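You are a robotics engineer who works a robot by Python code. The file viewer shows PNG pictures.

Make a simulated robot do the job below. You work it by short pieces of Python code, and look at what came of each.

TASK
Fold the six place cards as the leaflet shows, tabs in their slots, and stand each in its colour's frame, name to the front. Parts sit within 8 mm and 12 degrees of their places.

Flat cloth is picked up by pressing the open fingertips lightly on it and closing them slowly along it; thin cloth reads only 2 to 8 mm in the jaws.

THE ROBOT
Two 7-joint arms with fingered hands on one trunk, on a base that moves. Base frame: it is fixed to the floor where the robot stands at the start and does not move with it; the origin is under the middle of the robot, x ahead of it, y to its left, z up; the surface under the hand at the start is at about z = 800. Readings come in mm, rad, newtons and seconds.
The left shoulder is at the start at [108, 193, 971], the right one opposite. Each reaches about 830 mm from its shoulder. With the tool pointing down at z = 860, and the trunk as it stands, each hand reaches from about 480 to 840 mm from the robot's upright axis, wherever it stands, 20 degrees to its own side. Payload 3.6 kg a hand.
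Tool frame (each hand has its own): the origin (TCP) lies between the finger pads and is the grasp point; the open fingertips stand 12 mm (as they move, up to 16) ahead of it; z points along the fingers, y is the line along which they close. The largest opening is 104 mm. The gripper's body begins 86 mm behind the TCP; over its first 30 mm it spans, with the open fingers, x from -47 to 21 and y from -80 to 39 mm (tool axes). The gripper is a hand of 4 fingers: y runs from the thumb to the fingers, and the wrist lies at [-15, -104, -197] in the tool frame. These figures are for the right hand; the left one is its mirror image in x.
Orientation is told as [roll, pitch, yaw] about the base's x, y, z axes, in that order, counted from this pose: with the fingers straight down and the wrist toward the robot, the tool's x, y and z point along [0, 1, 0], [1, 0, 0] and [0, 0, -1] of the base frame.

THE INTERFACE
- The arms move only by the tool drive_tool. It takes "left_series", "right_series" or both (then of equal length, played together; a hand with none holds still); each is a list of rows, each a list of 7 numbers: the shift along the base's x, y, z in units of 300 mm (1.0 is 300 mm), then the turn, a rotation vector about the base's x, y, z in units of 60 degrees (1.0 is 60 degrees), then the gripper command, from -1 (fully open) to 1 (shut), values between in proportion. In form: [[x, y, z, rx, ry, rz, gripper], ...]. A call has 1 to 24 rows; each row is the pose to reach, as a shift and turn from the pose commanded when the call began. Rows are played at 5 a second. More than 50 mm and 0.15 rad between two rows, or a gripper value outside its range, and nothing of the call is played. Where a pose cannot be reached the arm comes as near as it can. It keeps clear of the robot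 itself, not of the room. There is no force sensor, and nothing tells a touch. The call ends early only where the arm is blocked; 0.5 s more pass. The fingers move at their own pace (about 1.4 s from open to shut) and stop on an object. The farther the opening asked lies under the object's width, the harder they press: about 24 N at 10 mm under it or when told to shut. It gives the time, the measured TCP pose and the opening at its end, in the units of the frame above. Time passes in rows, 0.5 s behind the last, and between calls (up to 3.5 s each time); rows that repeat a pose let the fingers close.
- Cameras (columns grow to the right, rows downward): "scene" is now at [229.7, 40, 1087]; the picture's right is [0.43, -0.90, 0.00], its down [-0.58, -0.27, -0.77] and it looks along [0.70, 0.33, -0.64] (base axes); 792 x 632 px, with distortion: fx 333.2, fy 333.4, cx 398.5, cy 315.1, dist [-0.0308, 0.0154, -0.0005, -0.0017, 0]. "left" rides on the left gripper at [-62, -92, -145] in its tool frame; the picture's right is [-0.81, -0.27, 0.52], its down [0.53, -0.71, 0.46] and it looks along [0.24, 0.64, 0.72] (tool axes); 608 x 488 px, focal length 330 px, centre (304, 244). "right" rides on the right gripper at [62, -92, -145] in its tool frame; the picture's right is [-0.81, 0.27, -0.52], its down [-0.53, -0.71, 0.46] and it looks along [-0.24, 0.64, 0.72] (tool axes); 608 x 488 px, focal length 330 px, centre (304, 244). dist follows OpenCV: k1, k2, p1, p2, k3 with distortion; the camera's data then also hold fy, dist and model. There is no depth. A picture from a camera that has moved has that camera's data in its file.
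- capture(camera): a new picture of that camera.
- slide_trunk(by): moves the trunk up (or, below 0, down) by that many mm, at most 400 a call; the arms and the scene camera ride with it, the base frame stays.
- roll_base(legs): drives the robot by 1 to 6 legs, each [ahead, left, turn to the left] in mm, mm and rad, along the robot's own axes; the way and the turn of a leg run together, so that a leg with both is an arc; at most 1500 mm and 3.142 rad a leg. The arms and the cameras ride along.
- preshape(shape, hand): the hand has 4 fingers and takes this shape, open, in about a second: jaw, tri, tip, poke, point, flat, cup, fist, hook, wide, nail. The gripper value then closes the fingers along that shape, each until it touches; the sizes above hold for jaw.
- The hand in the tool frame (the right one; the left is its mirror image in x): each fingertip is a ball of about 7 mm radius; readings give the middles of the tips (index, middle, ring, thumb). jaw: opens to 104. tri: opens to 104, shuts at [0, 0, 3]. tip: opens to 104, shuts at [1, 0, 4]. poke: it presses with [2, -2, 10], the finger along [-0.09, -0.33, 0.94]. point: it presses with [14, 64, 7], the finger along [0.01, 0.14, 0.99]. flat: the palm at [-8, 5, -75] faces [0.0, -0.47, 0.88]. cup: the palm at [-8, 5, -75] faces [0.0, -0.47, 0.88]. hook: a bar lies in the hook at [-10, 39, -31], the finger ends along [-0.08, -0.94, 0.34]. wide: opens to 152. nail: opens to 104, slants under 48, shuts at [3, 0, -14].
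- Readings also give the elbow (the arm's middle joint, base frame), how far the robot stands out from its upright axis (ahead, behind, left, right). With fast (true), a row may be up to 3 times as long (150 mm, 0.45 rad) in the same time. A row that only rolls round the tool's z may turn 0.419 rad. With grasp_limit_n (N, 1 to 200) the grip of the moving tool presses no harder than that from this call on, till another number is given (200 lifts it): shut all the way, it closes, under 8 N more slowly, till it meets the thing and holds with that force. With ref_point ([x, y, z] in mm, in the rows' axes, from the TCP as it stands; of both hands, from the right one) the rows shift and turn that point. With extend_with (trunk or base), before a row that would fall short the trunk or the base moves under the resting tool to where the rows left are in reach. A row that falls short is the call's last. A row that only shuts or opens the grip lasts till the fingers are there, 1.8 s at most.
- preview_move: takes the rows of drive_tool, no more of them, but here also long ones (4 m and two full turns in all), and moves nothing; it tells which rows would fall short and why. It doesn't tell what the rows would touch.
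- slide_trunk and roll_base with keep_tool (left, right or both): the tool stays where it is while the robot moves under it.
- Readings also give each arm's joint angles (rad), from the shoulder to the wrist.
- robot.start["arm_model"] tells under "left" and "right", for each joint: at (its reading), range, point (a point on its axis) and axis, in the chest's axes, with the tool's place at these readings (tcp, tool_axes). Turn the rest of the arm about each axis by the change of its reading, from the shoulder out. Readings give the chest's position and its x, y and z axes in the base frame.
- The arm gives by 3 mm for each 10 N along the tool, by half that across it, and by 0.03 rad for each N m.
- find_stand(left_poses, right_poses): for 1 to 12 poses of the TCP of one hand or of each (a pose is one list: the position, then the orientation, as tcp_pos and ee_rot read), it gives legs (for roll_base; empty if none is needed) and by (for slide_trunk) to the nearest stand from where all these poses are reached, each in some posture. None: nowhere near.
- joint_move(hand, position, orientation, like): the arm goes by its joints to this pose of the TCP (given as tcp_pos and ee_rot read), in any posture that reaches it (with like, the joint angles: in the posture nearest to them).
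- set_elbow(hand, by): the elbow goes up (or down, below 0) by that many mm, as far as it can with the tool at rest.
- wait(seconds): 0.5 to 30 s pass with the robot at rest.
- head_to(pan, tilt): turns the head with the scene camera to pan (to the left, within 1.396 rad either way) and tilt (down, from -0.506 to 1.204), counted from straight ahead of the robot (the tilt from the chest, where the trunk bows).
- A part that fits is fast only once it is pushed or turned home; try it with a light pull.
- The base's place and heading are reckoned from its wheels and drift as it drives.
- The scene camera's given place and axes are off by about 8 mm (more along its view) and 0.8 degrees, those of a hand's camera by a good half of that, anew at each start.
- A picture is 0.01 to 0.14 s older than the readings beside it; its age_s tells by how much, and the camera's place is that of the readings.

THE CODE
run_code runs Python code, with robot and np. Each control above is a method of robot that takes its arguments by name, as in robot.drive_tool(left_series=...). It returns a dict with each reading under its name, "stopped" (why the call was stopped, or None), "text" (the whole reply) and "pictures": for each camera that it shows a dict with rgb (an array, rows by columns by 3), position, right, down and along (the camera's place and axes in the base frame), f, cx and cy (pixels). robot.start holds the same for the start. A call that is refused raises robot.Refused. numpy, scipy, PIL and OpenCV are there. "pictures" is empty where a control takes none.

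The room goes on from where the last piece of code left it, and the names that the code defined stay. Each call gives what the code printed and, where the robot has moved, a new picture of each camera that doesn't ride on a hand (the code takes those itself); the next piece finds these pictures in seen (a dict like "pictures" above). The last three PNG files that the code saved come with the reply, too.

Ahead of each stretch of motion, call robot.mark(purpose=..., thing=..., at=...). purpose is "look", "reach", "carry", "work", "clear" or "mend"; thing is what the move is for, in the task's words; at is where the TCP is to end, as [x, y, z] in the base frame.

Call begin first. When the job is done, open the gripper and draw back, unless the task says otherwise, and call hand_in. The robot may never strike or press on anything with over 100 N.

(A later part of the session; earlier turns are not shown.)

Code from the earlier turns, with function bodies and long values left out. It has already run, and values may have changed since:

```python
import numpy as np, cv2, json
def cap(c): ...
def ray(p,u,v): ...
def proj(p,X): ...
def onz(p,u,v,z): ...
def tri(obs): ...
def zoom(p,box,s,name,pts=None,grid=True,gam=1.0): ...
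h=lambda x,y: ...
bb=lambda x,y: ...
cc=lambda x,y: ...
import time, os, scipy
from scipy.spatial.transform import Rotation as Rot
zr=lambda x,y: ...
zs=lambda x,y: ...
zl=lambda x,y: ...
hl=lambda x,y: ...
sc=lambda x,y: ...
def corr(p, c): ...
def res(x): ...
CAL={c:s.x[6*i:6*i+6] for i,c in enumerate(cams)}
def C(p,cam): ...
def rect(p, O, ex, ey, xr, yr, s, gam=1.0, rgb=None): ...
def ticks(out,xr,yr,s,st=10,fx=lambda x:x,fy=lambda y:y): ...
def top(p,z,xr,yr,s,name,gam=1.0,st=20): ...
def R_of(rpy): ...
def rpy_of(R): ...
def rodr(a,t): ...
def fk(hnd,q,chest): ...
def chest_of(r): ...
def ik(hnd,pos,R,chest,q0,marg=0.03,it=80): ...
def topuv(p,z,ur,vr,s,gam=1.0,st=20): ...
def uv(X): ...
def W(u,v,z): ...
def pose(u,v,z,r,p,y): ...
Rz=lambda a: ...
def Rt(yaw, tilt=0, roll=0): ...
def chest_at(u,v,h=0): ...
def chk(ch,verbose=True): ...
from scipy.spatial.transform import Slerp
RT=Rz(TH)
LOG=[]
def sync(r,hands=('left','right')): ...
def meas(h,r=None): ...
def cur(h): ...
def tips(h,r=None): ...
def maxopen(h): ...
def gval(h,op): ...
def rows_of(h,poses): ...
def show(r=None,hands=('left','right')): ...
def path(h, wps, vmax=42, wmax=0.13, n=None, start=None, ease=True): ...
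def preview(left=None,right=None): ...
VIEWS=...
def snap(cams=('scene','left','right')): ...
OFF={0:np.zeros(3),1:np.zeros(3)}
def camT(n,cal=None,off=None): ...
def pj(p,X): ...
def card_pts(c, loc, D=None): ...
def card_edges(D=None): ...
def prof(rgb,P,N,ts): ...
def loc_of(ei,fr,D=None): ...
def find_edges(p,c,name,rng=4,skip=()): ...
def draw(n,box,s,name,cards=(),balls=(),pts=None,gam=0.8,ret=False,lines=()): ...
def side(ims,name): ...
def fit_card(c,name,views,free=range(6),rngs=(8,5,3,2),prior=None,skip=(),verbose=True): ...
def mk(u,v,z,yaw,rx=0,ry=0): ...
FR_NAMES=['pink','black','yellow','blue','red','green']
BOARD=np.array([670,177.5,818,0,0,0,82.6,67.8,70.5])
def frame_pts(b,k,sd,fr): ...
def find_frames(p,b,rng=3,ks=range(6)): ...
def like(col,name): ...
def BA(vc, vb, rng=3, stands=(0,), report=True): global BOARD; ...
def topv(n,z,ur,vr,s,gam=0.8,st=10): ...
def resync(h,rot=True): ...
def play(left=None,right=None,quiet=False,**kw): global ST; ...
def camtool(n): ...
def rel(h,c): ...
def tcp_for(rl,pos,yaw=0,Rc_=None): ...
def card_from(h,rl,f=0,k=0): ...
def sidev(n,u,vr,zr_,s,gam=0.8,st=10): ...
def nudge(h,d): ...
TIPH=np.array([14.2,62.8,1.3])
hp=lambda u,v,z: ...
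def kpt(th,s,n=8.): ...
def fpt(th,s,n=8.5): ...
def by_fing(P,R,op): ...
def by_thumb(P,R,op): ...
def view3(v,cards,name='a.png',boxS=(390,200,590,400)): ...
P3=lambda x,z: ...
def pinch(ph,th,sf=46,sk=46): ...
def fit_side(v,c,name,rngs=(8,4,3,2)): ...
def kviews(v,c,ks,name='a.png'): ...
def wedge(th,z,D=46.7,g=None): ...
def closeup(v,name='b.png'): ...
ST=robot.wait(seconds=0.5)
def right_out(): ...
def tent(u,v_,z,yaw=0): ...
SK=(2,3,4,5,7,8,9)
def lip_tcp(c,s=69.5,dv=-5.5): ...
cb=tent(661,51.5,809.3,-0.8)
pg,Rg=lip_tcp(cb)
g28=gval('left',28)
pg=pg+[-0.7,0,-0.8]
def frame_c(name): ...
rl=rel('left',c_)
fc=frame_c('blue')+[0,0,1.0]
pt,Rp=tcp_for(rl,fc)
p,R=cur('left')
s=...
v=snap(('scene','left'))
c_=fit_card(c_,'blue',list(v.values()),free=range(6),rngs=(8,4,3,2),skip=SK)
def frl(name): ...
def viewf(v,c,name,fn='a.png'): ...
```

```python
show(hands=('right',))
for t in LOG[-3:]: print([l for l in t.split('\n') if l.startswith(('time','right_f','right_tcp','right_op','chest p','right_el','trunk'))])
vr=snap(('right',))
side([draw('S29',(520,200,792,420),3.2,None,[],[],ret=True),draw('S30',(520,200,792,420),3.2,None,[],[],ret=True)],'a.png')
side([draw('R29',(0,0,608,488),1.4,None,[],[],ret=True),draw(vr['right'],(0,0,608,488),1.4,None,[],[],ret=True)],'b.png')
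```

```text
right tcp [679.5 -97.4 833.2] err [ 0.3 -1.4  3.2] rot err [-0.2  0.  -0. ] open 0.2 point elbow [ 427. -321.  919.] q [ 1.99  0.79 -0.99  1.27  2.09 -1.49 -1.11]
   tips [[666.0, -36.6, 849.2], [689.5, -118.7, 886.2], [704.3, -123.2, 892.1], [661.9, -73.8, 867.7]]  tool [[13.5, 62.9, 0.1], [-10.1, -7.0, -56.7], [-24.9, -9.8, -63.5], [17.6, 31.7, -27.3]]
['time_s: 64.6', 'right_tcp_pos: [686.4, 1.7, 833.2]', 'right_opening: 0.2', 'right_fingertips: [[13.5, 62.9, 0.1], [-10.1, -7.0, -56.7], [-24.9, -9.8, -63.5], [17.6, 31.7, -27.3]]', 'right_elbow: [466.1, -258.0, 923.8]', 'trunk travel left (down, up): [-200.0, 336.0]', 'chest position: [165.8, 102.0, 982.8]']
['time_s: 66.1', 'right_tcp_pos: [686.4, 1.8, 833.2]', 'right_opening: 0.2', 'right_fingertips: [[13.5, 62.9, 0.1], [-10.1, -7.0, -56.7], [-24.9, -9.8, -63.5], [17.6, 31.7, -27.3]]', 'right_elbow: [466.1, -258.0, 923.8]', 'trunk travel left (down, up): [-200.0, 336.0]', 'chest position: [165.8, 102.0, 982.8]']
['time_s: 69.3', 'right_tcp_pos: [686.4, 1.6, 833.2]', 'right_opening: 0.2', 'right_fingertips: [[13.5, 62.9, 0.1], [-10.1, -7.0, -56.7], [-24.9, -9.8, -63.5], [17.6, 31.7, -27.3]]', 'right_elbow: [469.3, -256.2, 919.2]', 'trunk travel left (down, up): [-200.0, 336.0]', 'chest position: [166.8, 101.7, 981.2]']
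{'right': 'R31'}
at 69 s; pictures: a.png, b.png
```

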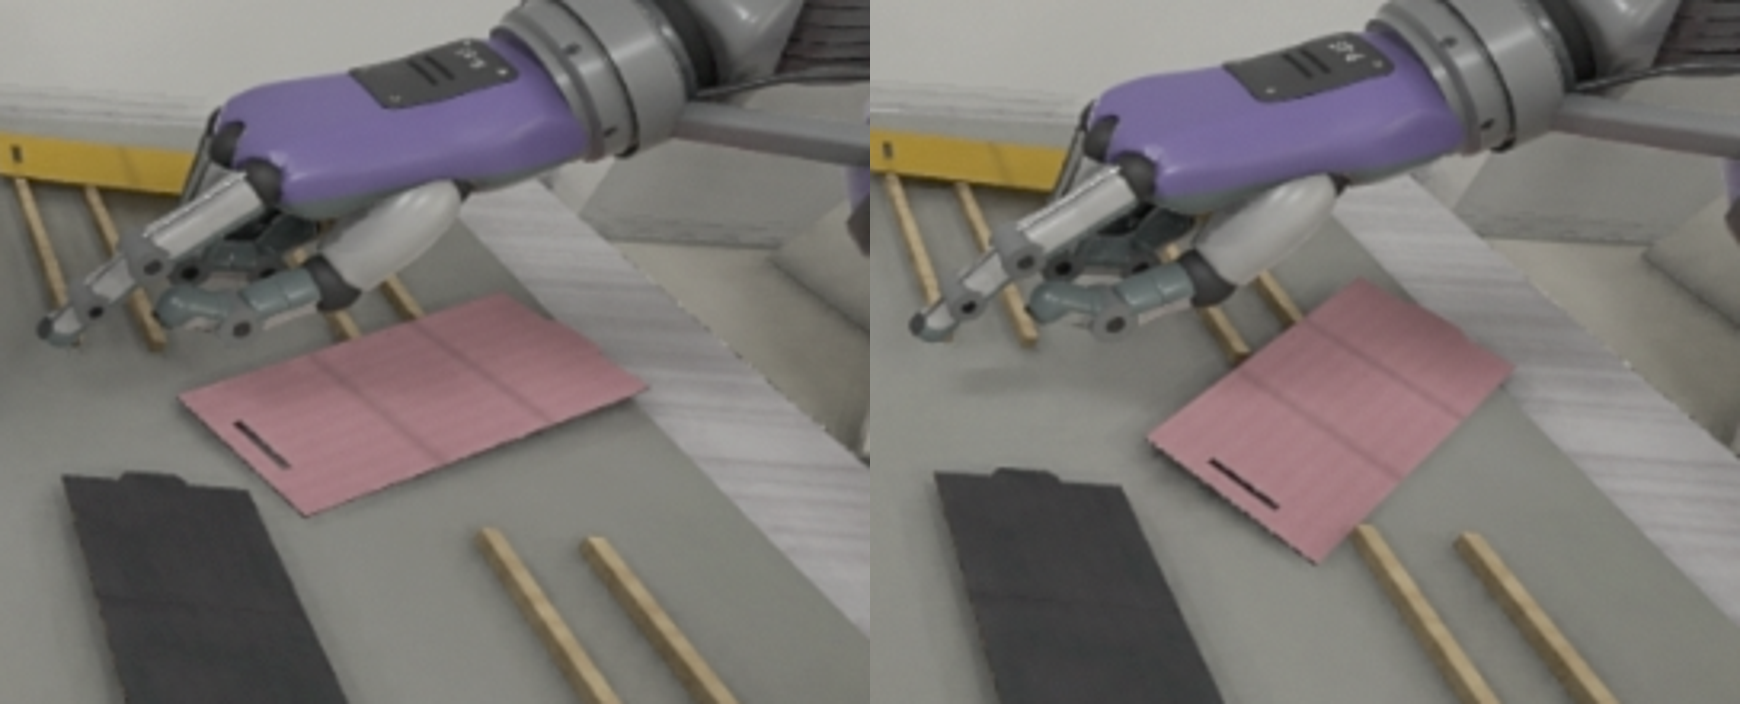

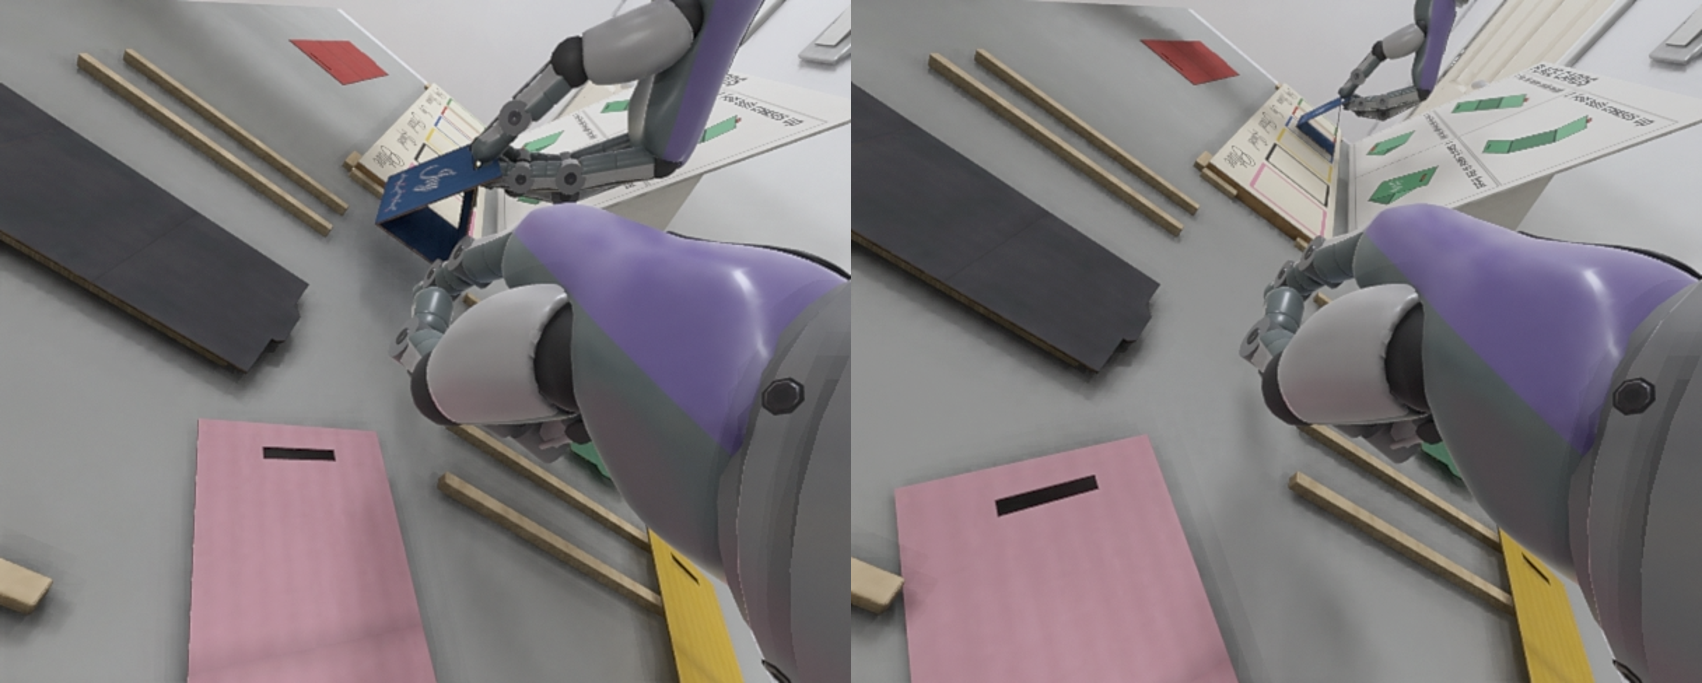

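```python
p,R=cur('left');d=fc-c_[:3];print(d)
pd=p+d+[0,0,-0.3]
play(left=[(p+d*[1,1,.4],R,1.),(pd+[0,0,1],R,1.),(pd,R,1.),(pd,R,1.)],quiet=True)
robot.mark(purpose='clear',thing='blue place card',at=list(W(*(pd+[8,0,45]))))
play(left=[(pd,R,g28)]*3+[(pd+[3,0,6],R,g28),(pd+[8,0,20],R,g28),(pd+[6,0,42],R,g28)])
v=snap(('scene','left'))
cb=fit_card(tent(*fc),'blue',list(v.values()),free=[0,1,5,6],rngs=(8,4,3,2),skip=SK)
viewf(v,cb,'blue')
cp=fit_card(mk(680,-222,813,-42),'pink',['S30','R31',v['scene']],rngs=(14,10,6,3,2))
side([draw(v['scene'],(520,200,792,420),3.2,None,[cp],[],ret=True),topv(v['scene'],813,(560,800),(-320,-100),3)],'b.png')
```

```text
[-2.891 -0.656 -5.827]
left tcp [681.5 416.2 925.5] err [3.2 0.3 2.5] rot err [0.1 0.2 0. ] open 28.2 jaw elbow [ 418.  481. 1031.] q [ 2.51  0.84 -1.38  1.11  1.54 -1.81  0.15]
   tips [[696.8, 409.0, 913.0], [699.9, 424.5, 912.9], [703.9, 440.6, 915.5], [660.4, 419.0, 933.1]]  tool [[-4.8, 20.0, 3.9], [11.0, 20.8, 3.4], [27.5, 21.0, 0.1], [-0.3, -22.5, 2.9]]
{'scene': 'S32', 'left': 'L32'}
blue [664.7 419.5 820.9] rot [0.  0.  0.7] F,K [120.2 122. ] {'S32': 38, 'L32': 11} med res 0.25
pink [ 686.1 -217.6  815.7] rot [  8.2  -3.5 -48. ] F,K [0. 0.] {'S30': 123, 'R31': 40, 'S32': 124} med res 0.23
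at 73 s; pictures: scene, a.png, b.png
```

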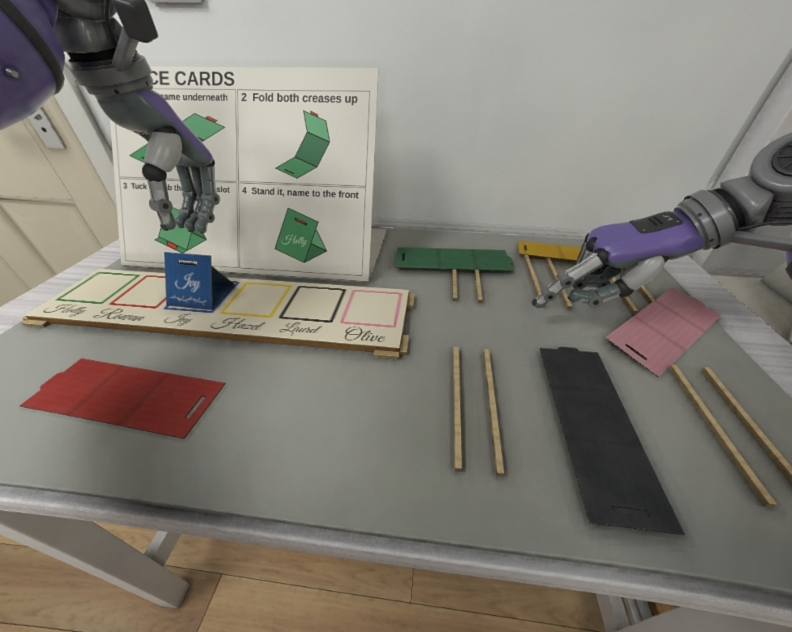

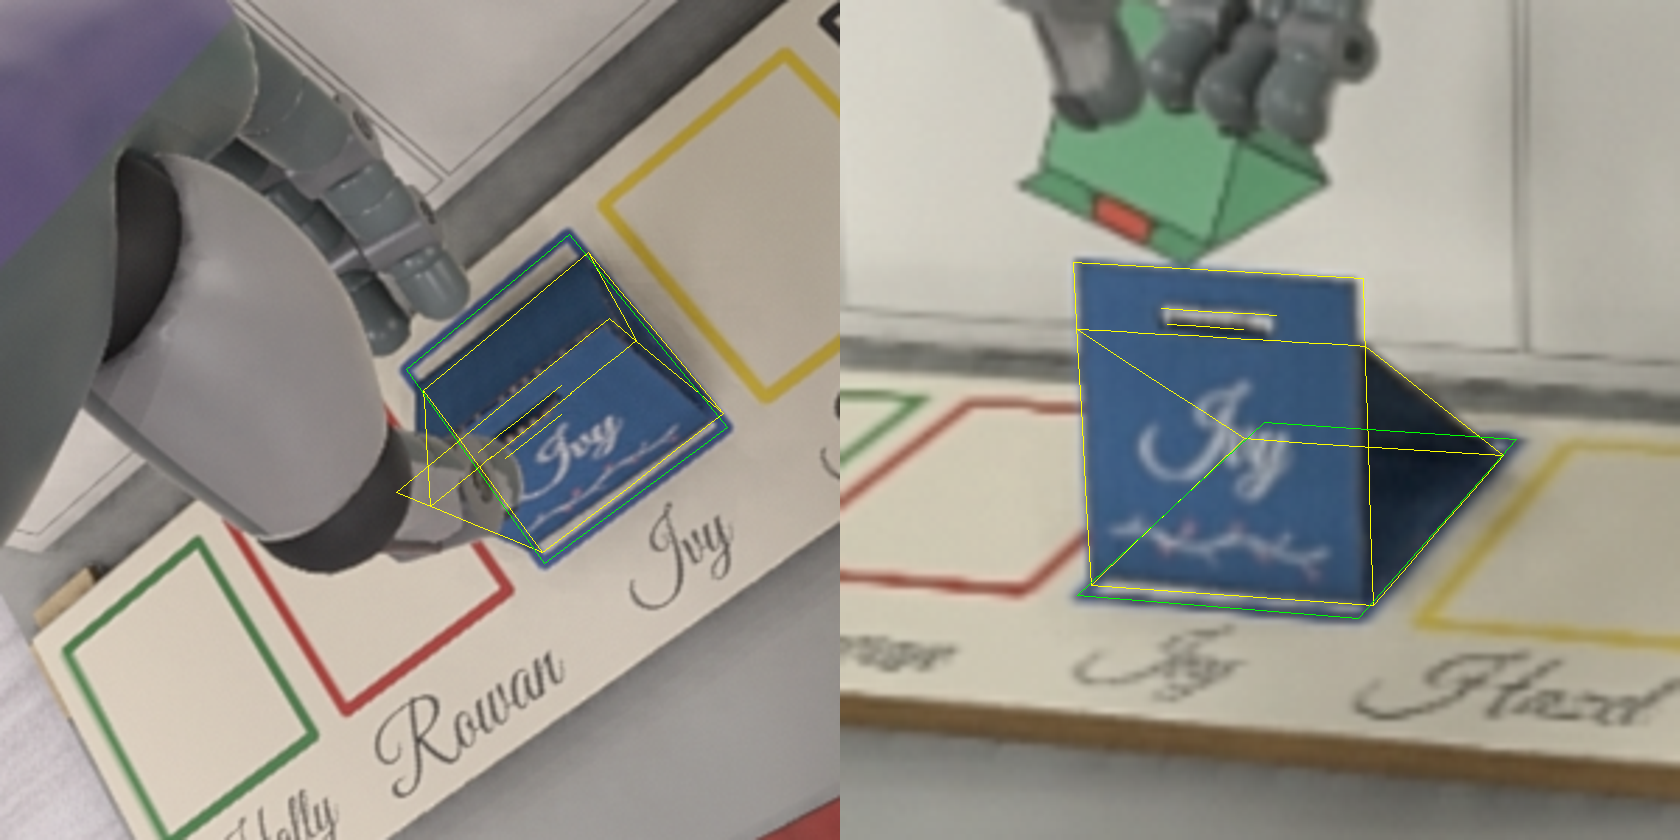

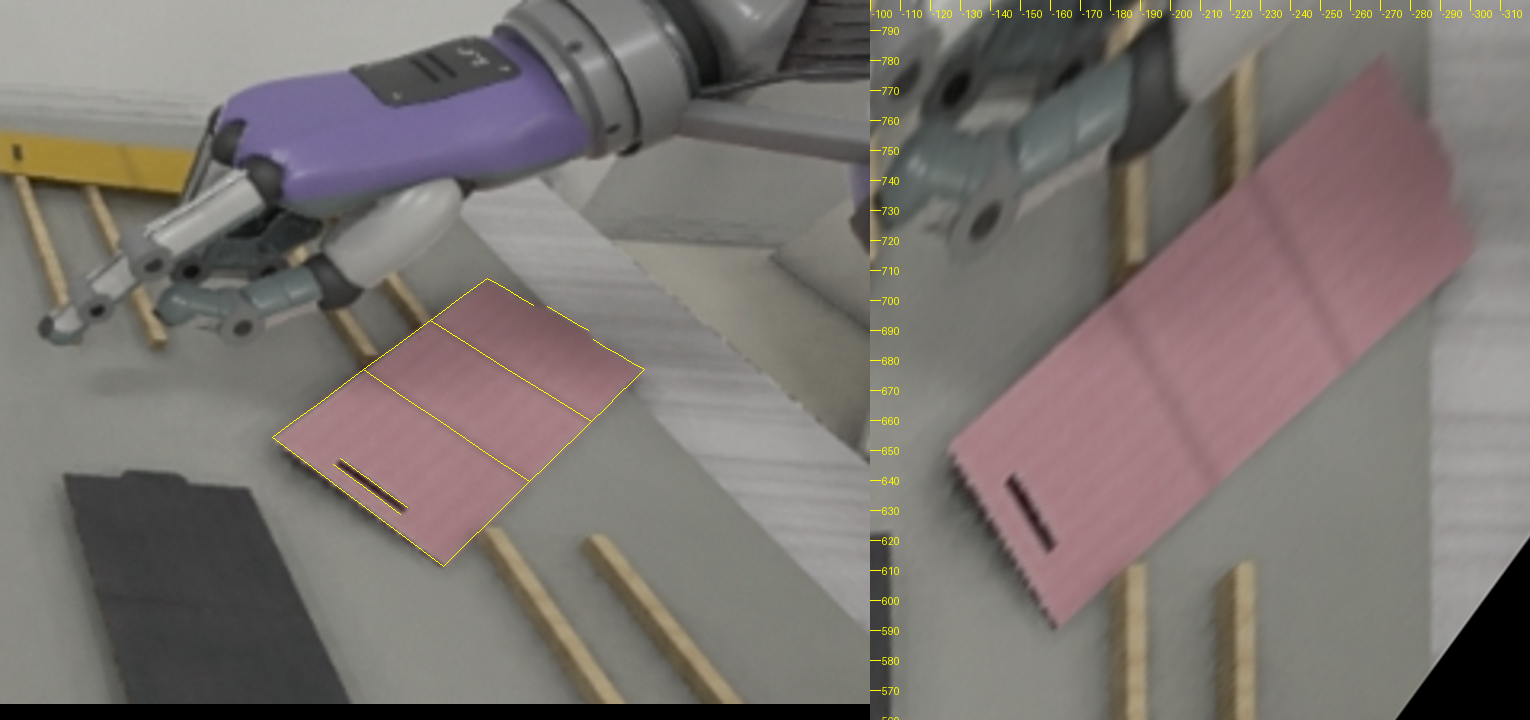

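```python
DONE={'blue':cb}
print(card_pts(cp,[[-102,34],[-102,-34],[88.5,34],[88.5,-34],[0,34],[0,-34]]).round(1))
t=time.time()
VV=['S0','L0','R0','S1','L1','R1','S4','R4','R8','R11','L12','L15','L17','L28','L30','L32','R31','S30']
old={k:v_.copy() for k,v_ in CAL.items()}
BA({'green':VV,'yellow':VV,'black':VV,'red':VV,'blue':['S0','L0','R0','S1','R1','S4','R4']},VV,rng=4);print(time.time()-t)
```

```text
[[ 642.9 -119.3  821. ]
 [ 592.9 -164.2  810.8]
 [ 770.2 -261.   820.6]
 [ 720.2 -305.9  810.4]
 [ 711.1 -195.1  820.8]
 [ 661.1 -240.   810.6]]
sd cams [0.42  0.486 0.445 0.001 0.001 0.001 0.381 0.385 0.426 0.001 0.001 0.001 0.318 0.348 0.434 0.001 0.001 0.001] board [0.254 0.268 0.397]
{'scene': array([-11.038,  -6.196, -12.312,   0.006,  -0.001,  -0.003]), 'left': array([-0.822,  1.054, -5.364,  0.004, -0.001,  0.001]), 'right': array([ 4.087,  3.742, -1.049, -0.001,  0.009, -0.006])} {0: array([-1.54 , -0.386, -0.002]), 1: array([0., 0., 0.])} [667.151 174.886 821.131  -0.     -0.      0.     81.932  68.227  71.984] {'F': np.float64(72.08222017358561), 'B': 60.0, 'K': np.float64(58.582347435062616), 'T': 5.0, 'W': np.float64(68.34202364794187), 's0': 9.0, 's1': 14.5, 'sw': 27.0}
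{'S0': 104, 'L0': 137, 'R0': 24, 'S1': 159, 'L1': 173, 'R1': 80, 'S4': 184, 'R4': 60, 'R8': 110, 'R11': 176, 'L12': 2, 'L15': 56, 'L17': 40, 'L28': 34, 'L30': 35, 'L32': 73, 'R31': 106, 'S30': 141} med 0.13487788546682378
green [822.   59.4 817.1] [  0.1   0.  -86. ]
yellow [ 868.7 -155.   815.4] [ -5.6   4.9 -98.1]
black [529.5 -70.3 817.1] [-0.2 -0.1 -0. ]
red [501.4 418.5 809.7] [ 0.1 -0.2 85.9]
blue [653.    5.7 817.2] [ -0.1   0.2 -56.8]
per view {'L0': np.float64(1.3), 'L1': np.float64(1.1), 'L12': np.float64(1.0), 'L15': np.float64(1.5), 'L17': np.float64(1.1), 'L28': np.float64(1.4), 'L30': np.float64(0.4), 'L32': np.float64(1.8), 'R0': np.float64(0.7), 'R1': np.float64(0.9), 'R11': np.float64(0.8), 'R31': np.float64(1.7), 'R4': np.float64(1.0), 'R8': np.float64(1.4), 'S0': np.float64(0.9), 'S1': np.float64(0.6), 'S30': np.float64(0.2), 'S4': np.float64(0.2)}
41.02087950706482
at 73 s; pictures: none, as the robot has not moved
```

```python
ZR=817.1;ZM=810.2
cp=fit_card(cp,'pink',['S30','R31','S32'],rngs=(4,3,2))
nudge('right',[0.3,-1.3,2.5])
def hpose(u,v_,z,yaw=90,tilt=15): R=Rt(yaw,tilt);return (np.array([u,v_,z],float)-R@TIPH,R,-1.)
robot.mark(purpose='reach',thing='pink place card',at=list(W(*hpose(722,-223.5,822,42)[0])))
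s=path('right',[hpose(705,-170,862,58),hpose(722,-223.5,842,42),hpose(722,-223.5,831,42)],vmax=30)+[hpose(722,-223.5,z,42) for z in (827,824,822,822)]
preview(right=s);play(right=s)
v=snap(('scene','right'))
c_=cp.copy();c_[2]=817;c_[3:5]=0
cp=fit_card(c_,'pink',list(v.values()),rngs=(10,6,3,2))
side([draw(v['right'],(100,60,500,460),2,None,[cp],tips('right'),ret=True),draw(v['scene'],(560,200,792,420),3.6,None,[cp],tips('right'),ret=True)],'a.png')
```

```text
pink [ 686.2 -218.7  815.9] rot [  8.3  -3.6 -48. ] F,K [0. 0.] {'S30': 122, 'R31': 40, 'S32': 125} med res 0.22
every row is in reach
right fingertips at the last pose, as now bent (base frame): [[746.0, -116.0, 821.0], [711.0, -195.0, 858.0], [720.0, -208.0, 863.0], [718.0, -143.0, 839.0]]
STOPPED/EXTRA stopped in row 2 (right hand): the arm was blocked; the commanded pose is now the measured one {'stopped in row 2 (right hand)': 'the arm was blocked; the commanded pose is now the measured one'}
left tcp [679.3 415.5 923.8] err [ 1.  -0.4  0.8] rot err [0.1 0.2 0. ] open 28.2 jaw elbow [ 418.  478. 1034.] q [ 2.51  0.84 -1.38  1.11  1.54 -1.81  0.15]
   tips [[694.5, 408.3, 911.3], [697.7, 423.8, 911.2], [701.6, 439.9, 913.8], [658.1, 418.3, 931.4]]  tool [[-4.8, 20.0, 3.9], [11.0, 20.8, 3.4], [27.5, 21.0, 0.1], [-0.3, -22.5, 2.9]]
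right tcp [ 680.7 -101.4  835.1] err [ -5.5 173.4  28.1] rot err [-0.2  0.2 46.7] open 0.2 point elbow [ 420. -326.  921.] q [ 1.98  0.81 -0.98  1.27  2.09 -1.48 -1.1 ]
   tips [[668.6, -40.3, 851.0], [690.4, -122.8, 888.1], [705.1, -127.6, 894.0], [663.7, -77.3, 869.6]]  tool [[13.5, 62.9, 0.1], [-10.1, -7.0, -56.7], [-24.9, -9.8, -63.5], [17.6, 31.7, -27.3]]
Traceback (most recent call last):
  File "code50", line 8, in <module>
    preview(right=s);play(right=s)
                     ~~~~^^^^^^^^^
  File "code18", line 18, in play
    if r['stopped']: show(r);raise RuntimeError('stopped')
                             ^^^^^^^^^^^^^^^^^^^^^^^^^^^^^
RuntimeError: stopped
at 74 s; pictures: scene
```

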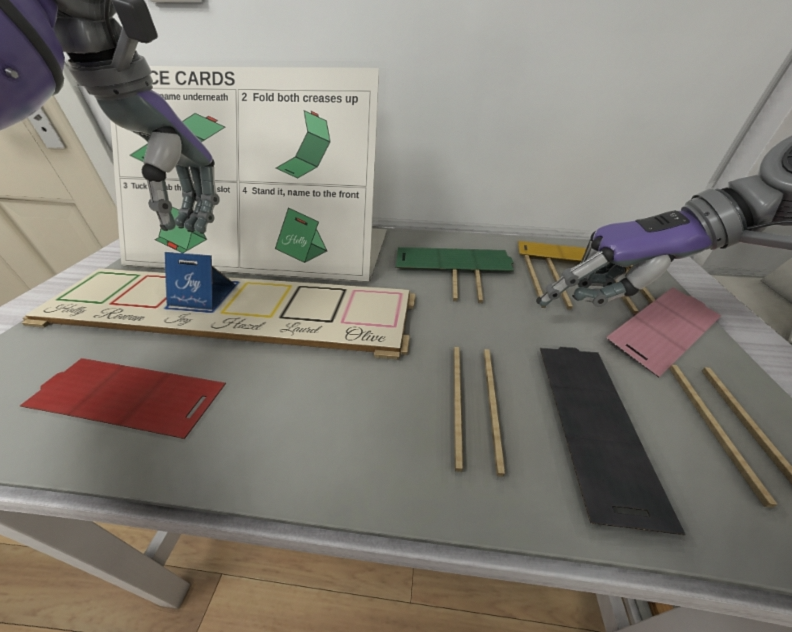

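```python
sync(ST,('right',))
print(LOG[-1])
side([draw('R0',(300,0,608,488),2,None,ret=True),draw('R1',(380,0,608,488),2,None,ret=True),draw('S0',(560,100,792,632),1.83,None,ret=True)],'a.png')
```

```text
time_s: 73.9
left_tcp_pos: [612.3, 509.1, 923.8]
left_ee_rot: [-0.017, 0.47, -0.003]
left_opening: 28.2
left_shape: jaw
left_fingertips: [[-4.8, 20.0, 3.9], [11.0, 20.8, 3.4], [27.5, 21.0, 0.1], [-0.3, -22.5, 2.9]]
left_joint angles: [2.513, 0.838, -1.381, 1.11, 1.543, -1.808, 0.148]
left_elbow: [345.2, 533.2, 1034.0]
right_tcp_pos: [688.2, -2.2, 835.1]
right_ee_rot: [0.002, -0.257, 1.692]
right_opening: 0.2
right_shape: point
right_fingertips: [[13.5, 62.9, 0.1], [-10.1, -7.0, -56.7], [-24.9, -9.8, -63.5], [17.6, 31.7, -27.3]]
right_joint angles: [1.984, 0.806, -0.981, 1.267, 2.086, -1.48, -1.098]
right_elbow: [462.2, -262.2, 921.0]
right joints allow a turn about the tool's z of: [4.363, -0.873]
trunk travel left (down, up): [-199.0, 338.0]
robot x, y, heading: [75.9, 87.3, 0.138]
stands out: [673.0, 297.0, 473.0, 474.0]
chest position: [165.8, 103.5, 982.2]
chest axes: [[0.7636, 0.1079, -0.6366], [-0.1405, 0.9901, -0.0007], [0.6302, 0.09, 0.7712]]
head pan, tilt: [0.119, 0.691]
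stopped in row 2 (right hand): the arm was blocked; the commanded pose is now the measured one
at 74 s; pictures: a.png
```

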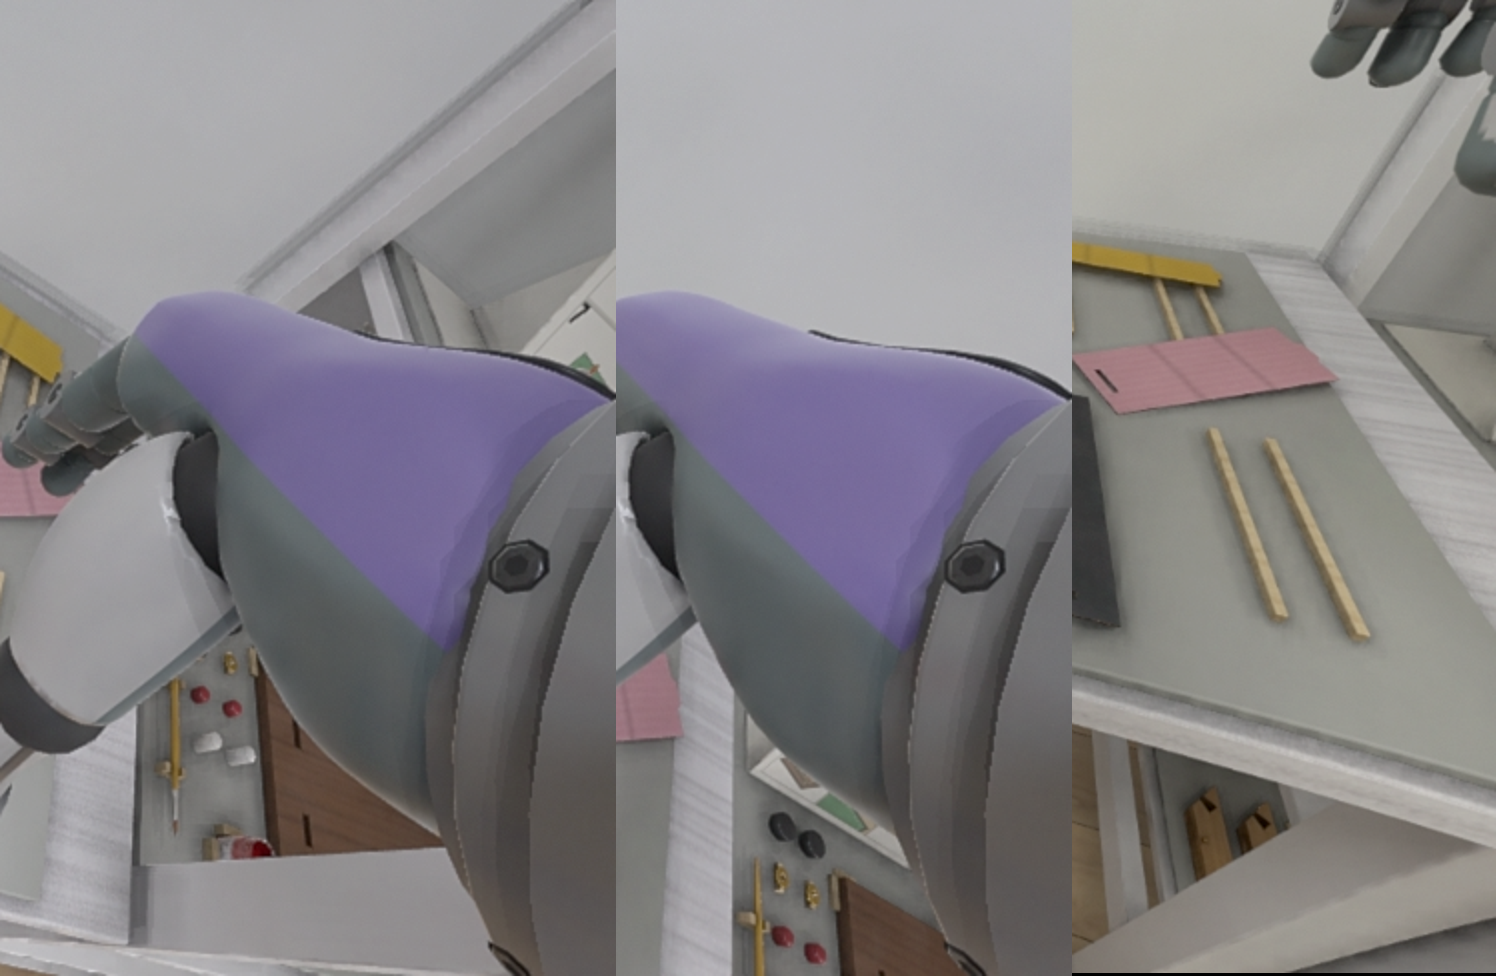

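```python
def az(n,a,b):
    p=camT(n);o,d=ray(p,a,b);return o[:2],d[:2]/np.linalg.norm(d[:2]),np.degrees(np.arctan2(d[1],d[0]))
for n,pts_ in {'R0':[(372,433),(440,429),(518,424),(375,471),(460,478),(540,485)],'S0':[(560,631),(640,582),(715,539),(640,631),(720,590),(791,562)]}.items():
    for a,b in pts_: print(n,(a,b),az(n,a,b))
side([draw('R0',(170,380,608,488),3,None,ret=True,gam=1.2)],'a.png');draw('S0',(520,470,792,632),5,'b.png',gam=0.8)
out=topv('R0',805,(330,600),(-520,-200),3);out.save('c.png')
```

```text
R0 (372, 433) (array([356.454, -27.832]), array([ 0.235, -0.972]), np.float64(-76.40011797130857))
R0 (440, 429) (array([356.454, -27.832]), array([ 0.235, -0.972]), np.float64(-76.39025590069313))
R0 (518, 424) (array([356.454, -27.832]), array([ 0.236, -0.972]), np.float64(-76.32904526501598))
R0 (375, 471) (array([356.454, -27.832]), array([ 0.116, -0.993]), np.float64(-83.36534792750444))
R0 (460, 478) (array([356.454, -27.832]), array([ 0.112, -0.994]), np.float64(-83.57323399641822))
R0 (540, 485) (array([356.454, -27.832]), array([ 0.109, -0.994]), np.float64(-83.7477114653868))
S0 (560, 631) (array([223.021,  14.632]), array([ 0.578, -0.816]), np.float64(-54.720330117159534))
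S0 (640, 582) (array([223.021,  14.632]), array([ 0.591, -0.806]), np.float64(-53.739457831188695))
S0 (715, 539) (array([223.021,  14.632]), array([ 0.595, -0.804]), np.float64(-53.510847284289625))
S0 (640, 631) (array([223.021,  14.632]), array([ 0.494, -0.869]), np.float64(-60.36843266591833))
S0 (720, 590) (array([223.021,  14.632]), array([ 0.517, -0.856]), np.float64(-58.89025279692629))
S0 (791, 562) (array([223.021,  14.632]), array([ 0.52 , -0.854]), np.float64(-58.64764201661114))
at 74 s; pictures: a.png, b.png, c.png
```

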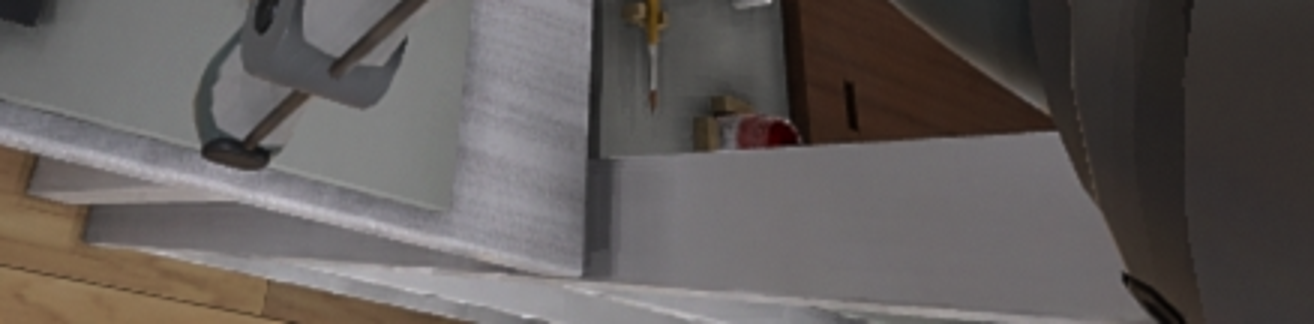

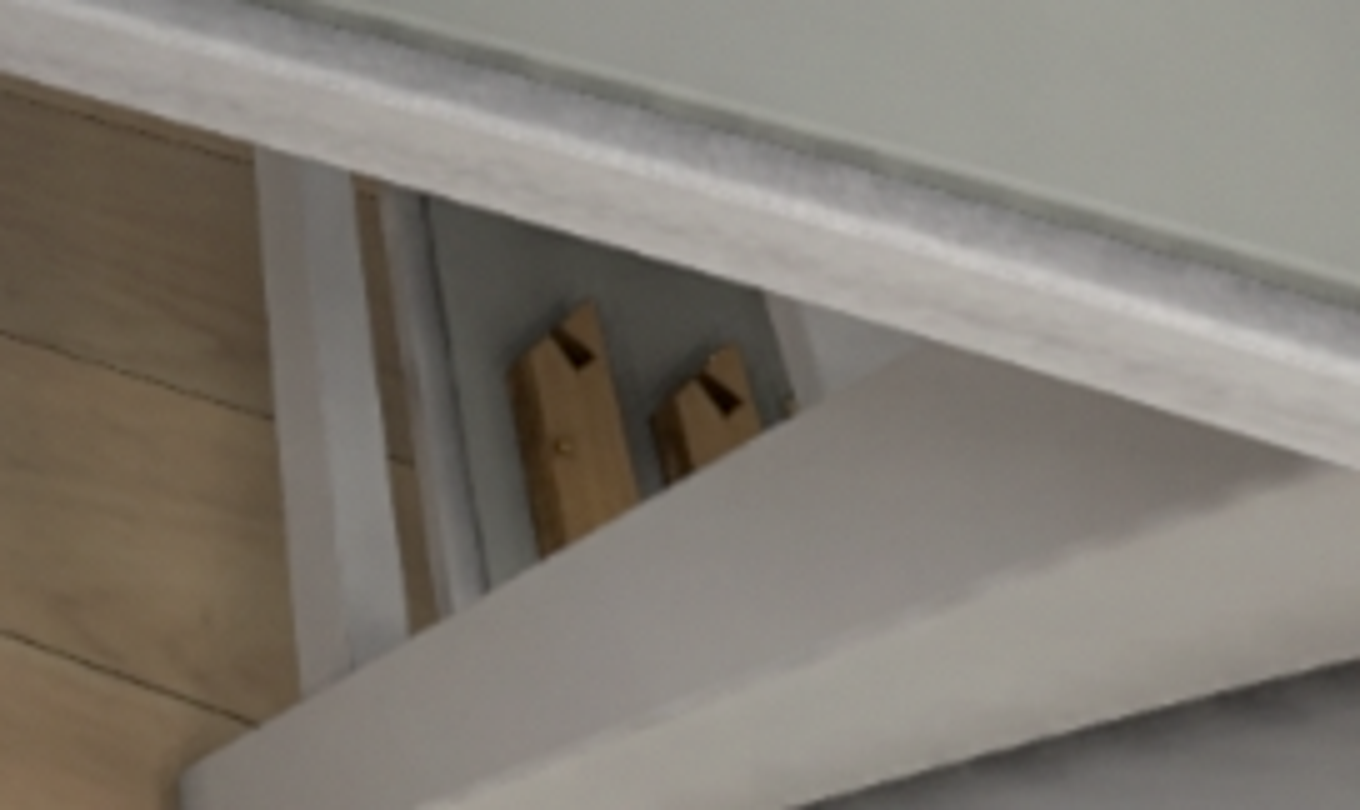

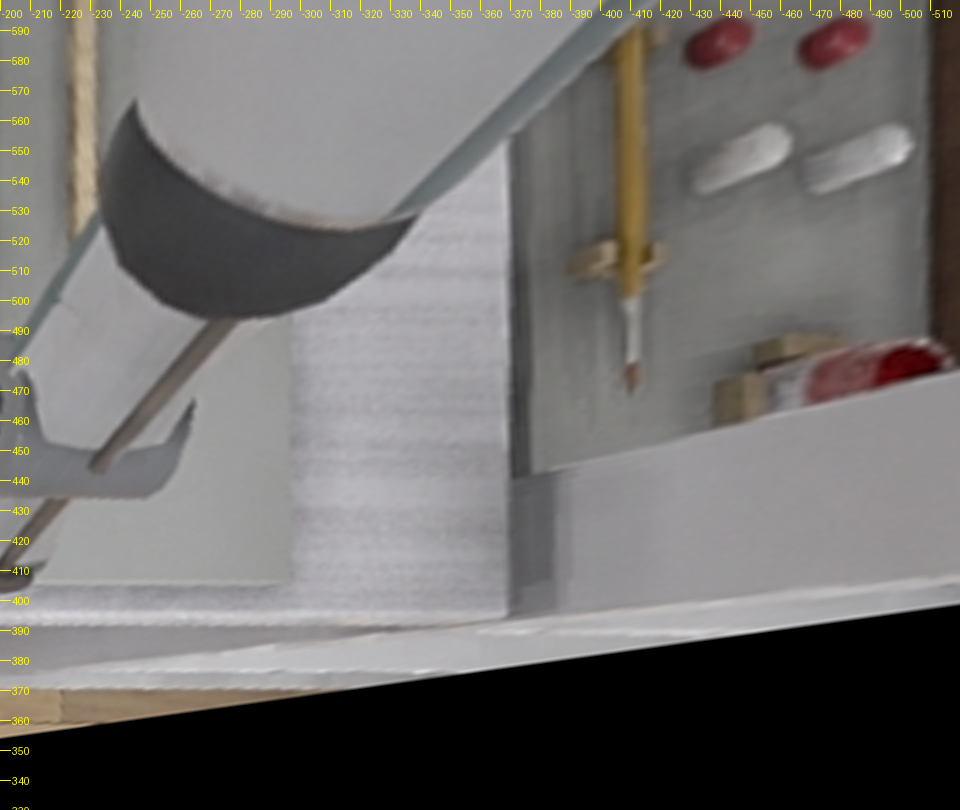

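```python
def chest_now(r=None): r=r or ST;c=chest_of(r);return (RT.T@c[0],RT.T@c[1])
def sim(h,poses,q,ch,n=6):
    p0,R0s,_,_=fk(h,q,ch);out=[]
    for name,p,R in poses:
        sl=Slerp([0,1],Rot.from_matrix([R0s,R]));mn=1e9;em=0
        for a in np.linspace(0,1,n+1)[1:]:
            q,e=ik(h,p0+(np.array(p,float)-p0)*a,sl(a).as_matrix(),ch,q,it=60);P=fk(h,q,ch)[2];mn=min(mn,P[3][1]);em=max(em,e)
        print('  ',name,'err %.1f'%em,q.round(2),'elbow',P[3].round(),'min v %.0f'%mn,'wrist',P[5].round());p0,R0s=np.array(p,float),R
    return q
# check of the model against history
print('history');q=np.array(VIEWS['R4']['r']['right_joint angles'])
sim('right',[(n,*meas('right',VIEWS[n]['r'])) for n in('R7','R8','R9','R11','R27')],q,chest_now())
print([ (RT.T@VIEWS[n]['r']['right_elbow']).round() for n in('R7','R8','R9','R11','R27')])
RP=[('drag0',*hpose(722,-223,822,15)[:2]),('drag1',*hpose(774,-214,822,15)[:2]),('pinkpick',(724,-193,822),Rt(42)),('jig',(653,55,822),Rt(90)),('hold',*hpose(665,29,815)[:2]),('out',*hpose(665,-15,830)[:2]),
    ('ydrag0',*hpose(850,-130,822,10)[:2]),('ydrag1',*hpose(790,-130,822,10)[:2]),('ypick',(810,-140,822),Rt(-8)),('jig',(653,55,822),Rt(90)),('hold',*hpose(665,29,815)[:2]),('black',(520,-70,822),Rt(90)),('jig',(653,55,822),Rt(90)),('green',(822,70,822),Rt(4))]
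LP=[('K',(730,45,829),Rt(0)),('F',(588,45,831),Rt(0,12)),('lip',(666,46,870),Rt(0,-30)),('lipup',(666,46,905),Rt(0,-30)),('greenfr',(675,580,885),Rt(0,-30))]
for du,dv in((0,0),(20,80),(35,110)):
    ch=chest_now();ch=(ch[0]+[du,dv,0],ch[1]);print('shift',du,dv)
    q,_=ik('right',*meas('right'),ch,ST['right_joint angles']);sim('right',RP,q,ch)
    q,_=ik('left',*meas('left'),ch,ST['left_joint angles']);sim('left',LP,q,ch)
```

```text
history
   R7 err 0.2 [ 2.18  0.74 -1.31  1.97  1.21 -1.26  0.65] elbow [ 442. -305.  957.] min v -305 wrist [ 566.  -51. 1019.]
   R8 err 0.0 [ 2.14  0.53 -1.22  1.48  1.84 -1.33 -0.66] elbow [ 475. -250.  947.] min v -304 wrist [ 669.  -48. 1022.]
   R9 err 0.0 [ 2.06  0.69 -1.05  1.34  2.06 -1.38 -0.95] elbow [ 447. -295.  933.] min v -295 wrist [ 694. -173. 1022.]
   R11 err 0.1 [ 1.94  0.73 -1.06  1.36  2.05 -1.31 -1.05] elbow [ 435. -304.  905.] min v -304 wrist [ 692. -185.  961.]
   R27 err 0.2 [ 2.    0.8  -1.02  1.26  2.11 -1.47 -1.12] elbow [ 424. -322.  925.] min v -322 wrist [ 694. -249.  997.]
[array([ 446., -304.,  951.]), array([ 478., -248.,  940.]), array([ 448., -293.,  929.]), array([ 434., -302.,  898.]), array([ 422., -322.,  921.])]
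shift 0 0
   drag0 err 0.3 [ 1.8   1.44 -1.07  1.97  1.25 -0.76  0.36] elbow [ 258. -420.  953.] min v -420 wrist [ 524. -306.  971.]
   drag1 err 0.2 [ 1.85  1.26 -1.06  1.78  1.24 -0.82  0.3 ] elbow [ 309. -403.  934.] min v -418 wrist [ 576. -297.  971.]
   pinkpick err 0.0 [ 2.05  0.96 -1.08  1.43  1.61 -1.25 -0.33] elbow [ 390. -357.  941.] min v -398 wrist [ 656. -274. 1019.]
   jig err 0.0 [ 2.08  0.52 -1.13  1.49  1.76 -1.39 -0.64] elbow [ 475. -246.  931.] min v -348 wrist [ 668.  -49. 1019.]
   hold err 0.0 [ 1.9   0.7  -0.96  1.35  1.98 -1.37 -1.03] elbow [ 437. -297.  894.] min v -297 wrist [ 694. -184.  964.]
   out err 0.1 [ 1.92  0.76 -0.93  1.3   2.03 -1.45 -1.09] elbow [ 427. -312.  904.] min v -312 wrist [ 694. -228.  979.]
   ydrag0 err 0.3 [ 1.96  0.9  -1.14  1.61  0.94 -0.97  0.57] elbow [ 402. -343.  918.] min v -355 wrist [ 645. -196.  971.]
   ydrag1 err 0.1 [ 1.91  1.06 -1.12  1.89  0.9  -1.02  0.71] elbow [ 363. -374.  921.] min v -374 wrist [ 585. -196.  971.]
   ypick err 0.0 [ 2.13  0.63 -1.17  1.3   0.94 -1.37  0.74] elbow [ 460. -277.  946.] min v -361 wrist [ 704. -140. 1019.]
   jig err 0.1 [ 2.05  0.5  -1.08  1.49  1.73 -1.41 -0.64] elbow [ 475. -243.  924.] min v -297 wrist [ 668.  -49. 1019.]
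   hold err 0.0 [ 1.87  0.68 -0.92  1.35  1.95 -1.39 -1.02] elbow [ 437. -294.  889.] min v -294 wrist [ 694. -184.  964.]
   black err 0.0 [ 1.85  1.07 -0.91  2.1   1.92 -1.39 -0.58] elbow [ 355. -378.  920.] min v -378 wrist [ 535. -174. 1019.]
   jig err 0.0 [ 2.04  0.5  -1.06  1.49  1.72 -1.43 -0.63] elbow [ 476. -242.  920.] min v -359 wrist [ 668.  -49. 1019.]
   green err 0.2 [ 2.22  0.17 -1.29  1.03  0.95 -1.31  0.77] elbow [ 506. -141.  964.] min v -241 wrist [ 719.   48. 1019.]
   K err 0.2 [ 2.36  0.26 -1.52  1.48  1.05 -1.44  1.25] elbow [ 503.  321. 1001.] min v 321 wrist [ 625.   60. 1026.]
   F err 0.0 [ 2.39  0.33 -1.57  2.19  0.87 -1.76  1.79] elbow [ 497.  345. 1009.] min v 333 wrist [ 445.   60. 1002.]
   lip err 0.1 [ 2.42  0.14 -1.4   1.14  1.52 -1.75  1.  ] elbow [ 504.  284. 1022.] min v 284 wrist [ 674.   61. 1093.]
   lipup err 0.1 [ 2.48  0.11 -1.37  1.07  1.55 -1.8   0.97] elbow [ 500.  276. 1042.] min v 276 wrist [ 674.   61. 1128.]
   greenfr err 0.2 [ 2.51  0.72 -1.41  0.32  1.37 -1.74 -0.41] elbow [ 440.  455. 1036.] min v 353 wrist [ 683.  595. 1108.]
shift 20 80
   drag0 err 0.2 [ 1.68  1.59 -0.99  1.83  1.61 -0.66 -0.03] elbow [ 237. -347.  973.] min v -347 wrist [ 524. -306.  971.]
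   drag1 err 0.2 [ 1.74  1.39 -0.96  1.66  1.51 -0.76 -0.03] elbow [ 290. -337.  944.] min v -346 wrist [ 576. -297.  971.]
   pinkpick err 0.0 [ 1.97  1.08 -0.96  1.35  1.68 -1.32 -0.53] elbow [ 380. -298.  937.] min v -333 wrist [ 656. -274. 1019.]
   jig err 0.0 [ 1.99  0.72 -1.02  1.62  1.81 -1.46 -0.71] elbow [ 459. -223.  919.] min v -294 wrist [ 668.  -49. 1019.]
   hold err 0.0 [ 1.83  0.85 -0.87  1.36  2.05 -1.48 -1.13] elbow [ 422. -255.  894.] min v -255 wrist [ 694. -184.  964.]
   out err 0.1 [ 1.86  0.89 -0.85  1.27  2.08 -1.58 -1.2 ] elbow [ 416. -264.  905.] min v -264 wrist [ 694. -228.  979.]
   ydrag0 err 0.3 [ 1.87  1.06 -1.03  1.6   1.1  -0.9   0.36] elbow [ 379. -296.  918.] min v -302 wrist [ 645. -196.  971.]
   ydrag1 err 0.2 [ 1.8   1.25 -1.01  1.86  1.08 -0.89  0.5 ] elbow [ 329. -323.  930.] min v -323 wrist [ 585. -196.  971.]
   ypick err 0.0 [ 2.06  0.8  -1.07  1.35  0.99 -1.35  0.6 ] elbow [ 446. -242.  937.] min v -313 wrist [ 704. -140. 1019.]
   jig err 0.1 [ 1.98  0.72 -1.    1.62  1.8  -1.48 -0.71] elbow [ 459. -221.  916.] min v -261 wrist [ 668.  -49. 1019.]
   hold err 0.0 [ 1.82  0.85 -0.85  1.36  2.03 -1.49 -1.13] elbow [ 423. -254.  891.] min v -254 wrist [ 694. -184.  964.]
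   black err 0.0 [ 1.73  1.32 -0.8   2.08  2.07 -1.42 -0.83] elbow [ 306. -332.  938.] min v -332 wrist [ 535. -174. 1019.]
   jig err 0.0 [ 1.96  0.7  -0.95  1.62  1.78 -1.5  -0.7 ] elbow [ 460. -218.  909.] min v -318 wrist [ 668.  -49. 1019.]
   green err 0.1 [ 2.13  0.41 -1.18  1.29  0.93 -1.38  0.73] elbow [ 509. -136.  943.] min v -218 wrist [ 719.   48. 1019.]
   K err 0.1 [ 2.38  0.03 -1.55  1.34  1.06 -1.46  1.34] elbow [ 525.  331. 1008.] min v 331 wrist [ 625.   60. 1026.]
   F err 0.0 [ 2.44  0.05 -1.6   2.01  0.92 -1.79  1.89] elbow [ 524.  338. 1023.] min v 338 wrist [ 445.   60. 1002.]
   lip err 0.1 [ 2.42 -0.08 -1.38  0.98  1.5  -1.75  1.07] elbow [ 519.  296. 1024.] min v 296 wrist [ 674.   61. 1093.]
   lipup err 0.1 [ 2.49 -0.11 -1.35  0.9   1.52 -1.8   1.03] elbow [ 512.  286. 1044.] min v 286 wrist [ 674.   61. 1128.]
   greenfr err 0.3 [ 2.41  0.97 -1.31  1.07  1.45 -1.82  0.09] elbow [ 412.  592. 1006.] min v 377 wrist [ 683.  595. 1108.]
shift 35 110
   drag0 err 0.2 [ 1.61  1.66 -0.96  1.78  1.78 -0.62 -0.21] elbow [ 235. -317.  985.] min v -317 wrist [ 524. -306.  971.]
   drag1 err 0.2 [ 1.66  1.45 -0.9   1.63  1.64 -0.75 -0.16] elbow [ 287. -311.  951.] min v -317 wrist [ 576. -297.  971.]
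   pinkpick err 0.0 [ 1.92  1.13 -0.89  1.33  1.7  -1.36 -0.6 ] elbow [ 379. -277.  935.] min v -308 wrist [ 656. -274. 1019.]
   jig err 0.0 [ 1.94  0.81 -0.95  1.68  1.83 -1.5  -0.73] elbow [ 455. -214.  913.] min v -275 wrist [ 668.  -49. 1019.]
   hold err 0.0 [ 1.78  0.92 -0.82  1.39  2.07 -1.52 -1.16] elbow [ 419. -241.  893.] min v -241 wrist [ 694. -184.  964.]
   out err 0.1 [ 1.82  0.96 -0.8   1.28  2.09 -1.63 -1.23] elbow [ 415. -248.  904.] min v -248 wrist [ 694. -228.  979.]
   ydrag0 err 0.2 [ 1.81  1.14 -0.96  1.61  1.17 -0.89  0.28] elbow [ 373. -278.  918.] min v -282 wrist [ 645. -196.  971.]
   ydrag1 err 0.3 [ 1.73  1.34 -0.95  1.87  1.16 -0.84  0.41] elbow [ 319. -302.  936.] min v -302 wrist [ 585. -196.  971.]
   ypick err 0.0 [ 2.01  0.88 -1.01  1.4   1.   -1.35  0.55] elbow [ 443. -229.  931.] min v -294 wrist [ 704. -140. 1019.]
   jig err 0.1 [ 1.93  0.8  -0.94  1.68  1.82 -1.51 -0.73] elbow [ 455. -213.  911.] min v -248 wrist [ 668.  -49. 1019.]
   hold err 0.0 [ 1.77  0.92 -0.8   1.39  2.06 -1.53 -1.16] elbow [ 420. -240.  891.] min v -240 wrist [ 694. -184.  964.]
   black err 0.0 [ 1.64  1.44 -0.73  2.08  2.14 -1.42 -0.94] elbow [ 289. -311.  953.] min v -311 wrist [ 535. -174. 1019.]
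   jig err 0.0 [ 1.9   0.78 -0.88  1.68  1.79 -1.54 -0.72] elbow [ 456. -209.  902.] min v -301 wrist [ 668.  -49. 1019.]
   green err 0.1 [ 2.08  0.5  -1.1   1.41  0.91 -1.42  0.71] elbow [ 511. -133.  930.] min v -208 wrist [ 719.   48. 1019.]
   K err 0.1 [ 2.4  -0.05 -1.56  1.31  1.07 -1.47  1.38] elbow [ 537.  335. 1012.] min v 335 wrist [ 625.   60. 1026.]
   F err 0.0 [ 2.46 -0.05 -1.6   1.94  0.95 -1.8   1.93] elbow [ 534.  334. 1029.] min v 334 wrist [ 445.   60. 1002.]
   lip err 0.2 [ 2.43 -0.16 -1.37  0.95  1.49 -1.75  1.11] elbow [ 528.  302. 1025.] min v 302 wrist [ 674.   61. 1093.]
   lipup err 0.1 [ 2.49 -0.19 -1.34  0.86  1.52 -1.8   1.06] elbow [ 521.  292. 1045.] min v 292 wrist [ 674.   61. 1128.]
   greenfr err 0.3 [ 2.38  1.02 -1.27  1.26  1.47 -1.85  0.23] elbow [417. 631. 999.] min v 387 wrist [ 683.  595. 1108.]
at 74 s; pictures: none, as the robot has not moved
```

```python
robot.mark(purpose='mend',thing='pink place card',at=list(W(708,0,835)))
ST=robot.roll_base(legs=[[28.,100.,0.]]);print(ST['stopped'],ST['robot x, y, heading'])
robot.mark(purpose='look',thing='place cards and frames',at=ST['right_tcp_pos'])
r=robot.head_to(pan=0.0,tilt=0.691);print({k:v for k,v in r.items() if k not in robot.start},r['head pan, tilt']);ST=r
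sync(ST);show()
STAND=2;OFF[2]=np.zeros(3)
v=snap()
```

```text
None [88.2, 193.0, 0.148]
{} [0.002, 0.691]
left tcp [708.  517.2 924.6] err [0. 0. 0.] rot err [0. 0. 0.] open 28.2 jaw elbow [ 447.  582. 1031.] q [ 2.51  0.84 -1.38  1.11  1.54 -1.81  0.15]
   tips [[723.2, 510.1, 912.1], [726.3, 525.7, 912.0], [730.2, 541.8, 914.7], [686.8, 519.9, 932.2]]  tool [[-4.8, 20.0, 3.9], [11.0, 20.8, 3.4], [27.5, 21.0, 0.1], [-0.3, -22.5, 2.9]]
right tcp [709.7  -2.6 835.2] err [0. 0. 0.] rot err [0. 0. 0.] open 0.2 point elbow [ 453. -222.  922.] q [ 1.98  0.81 -0.98  1.27  2.09 -1.48 -1.1 ]
   tips [[697.5, 58.5, 851.2], [719.5, -24.0, 888.2], [734.2, -28.8, 894.0], [692.7, 21.4, 869.7]]  tool [[13.5, 62.9, 0.1], [-10.1, -7.0, -56.7], [-24.9, -9.8, -63.5], [17.6, 31.7, -27.3]]
{'scene': 'S33', 'left': 'L33', 'right': 'R33'}
at 77 s; pictures: scene
```

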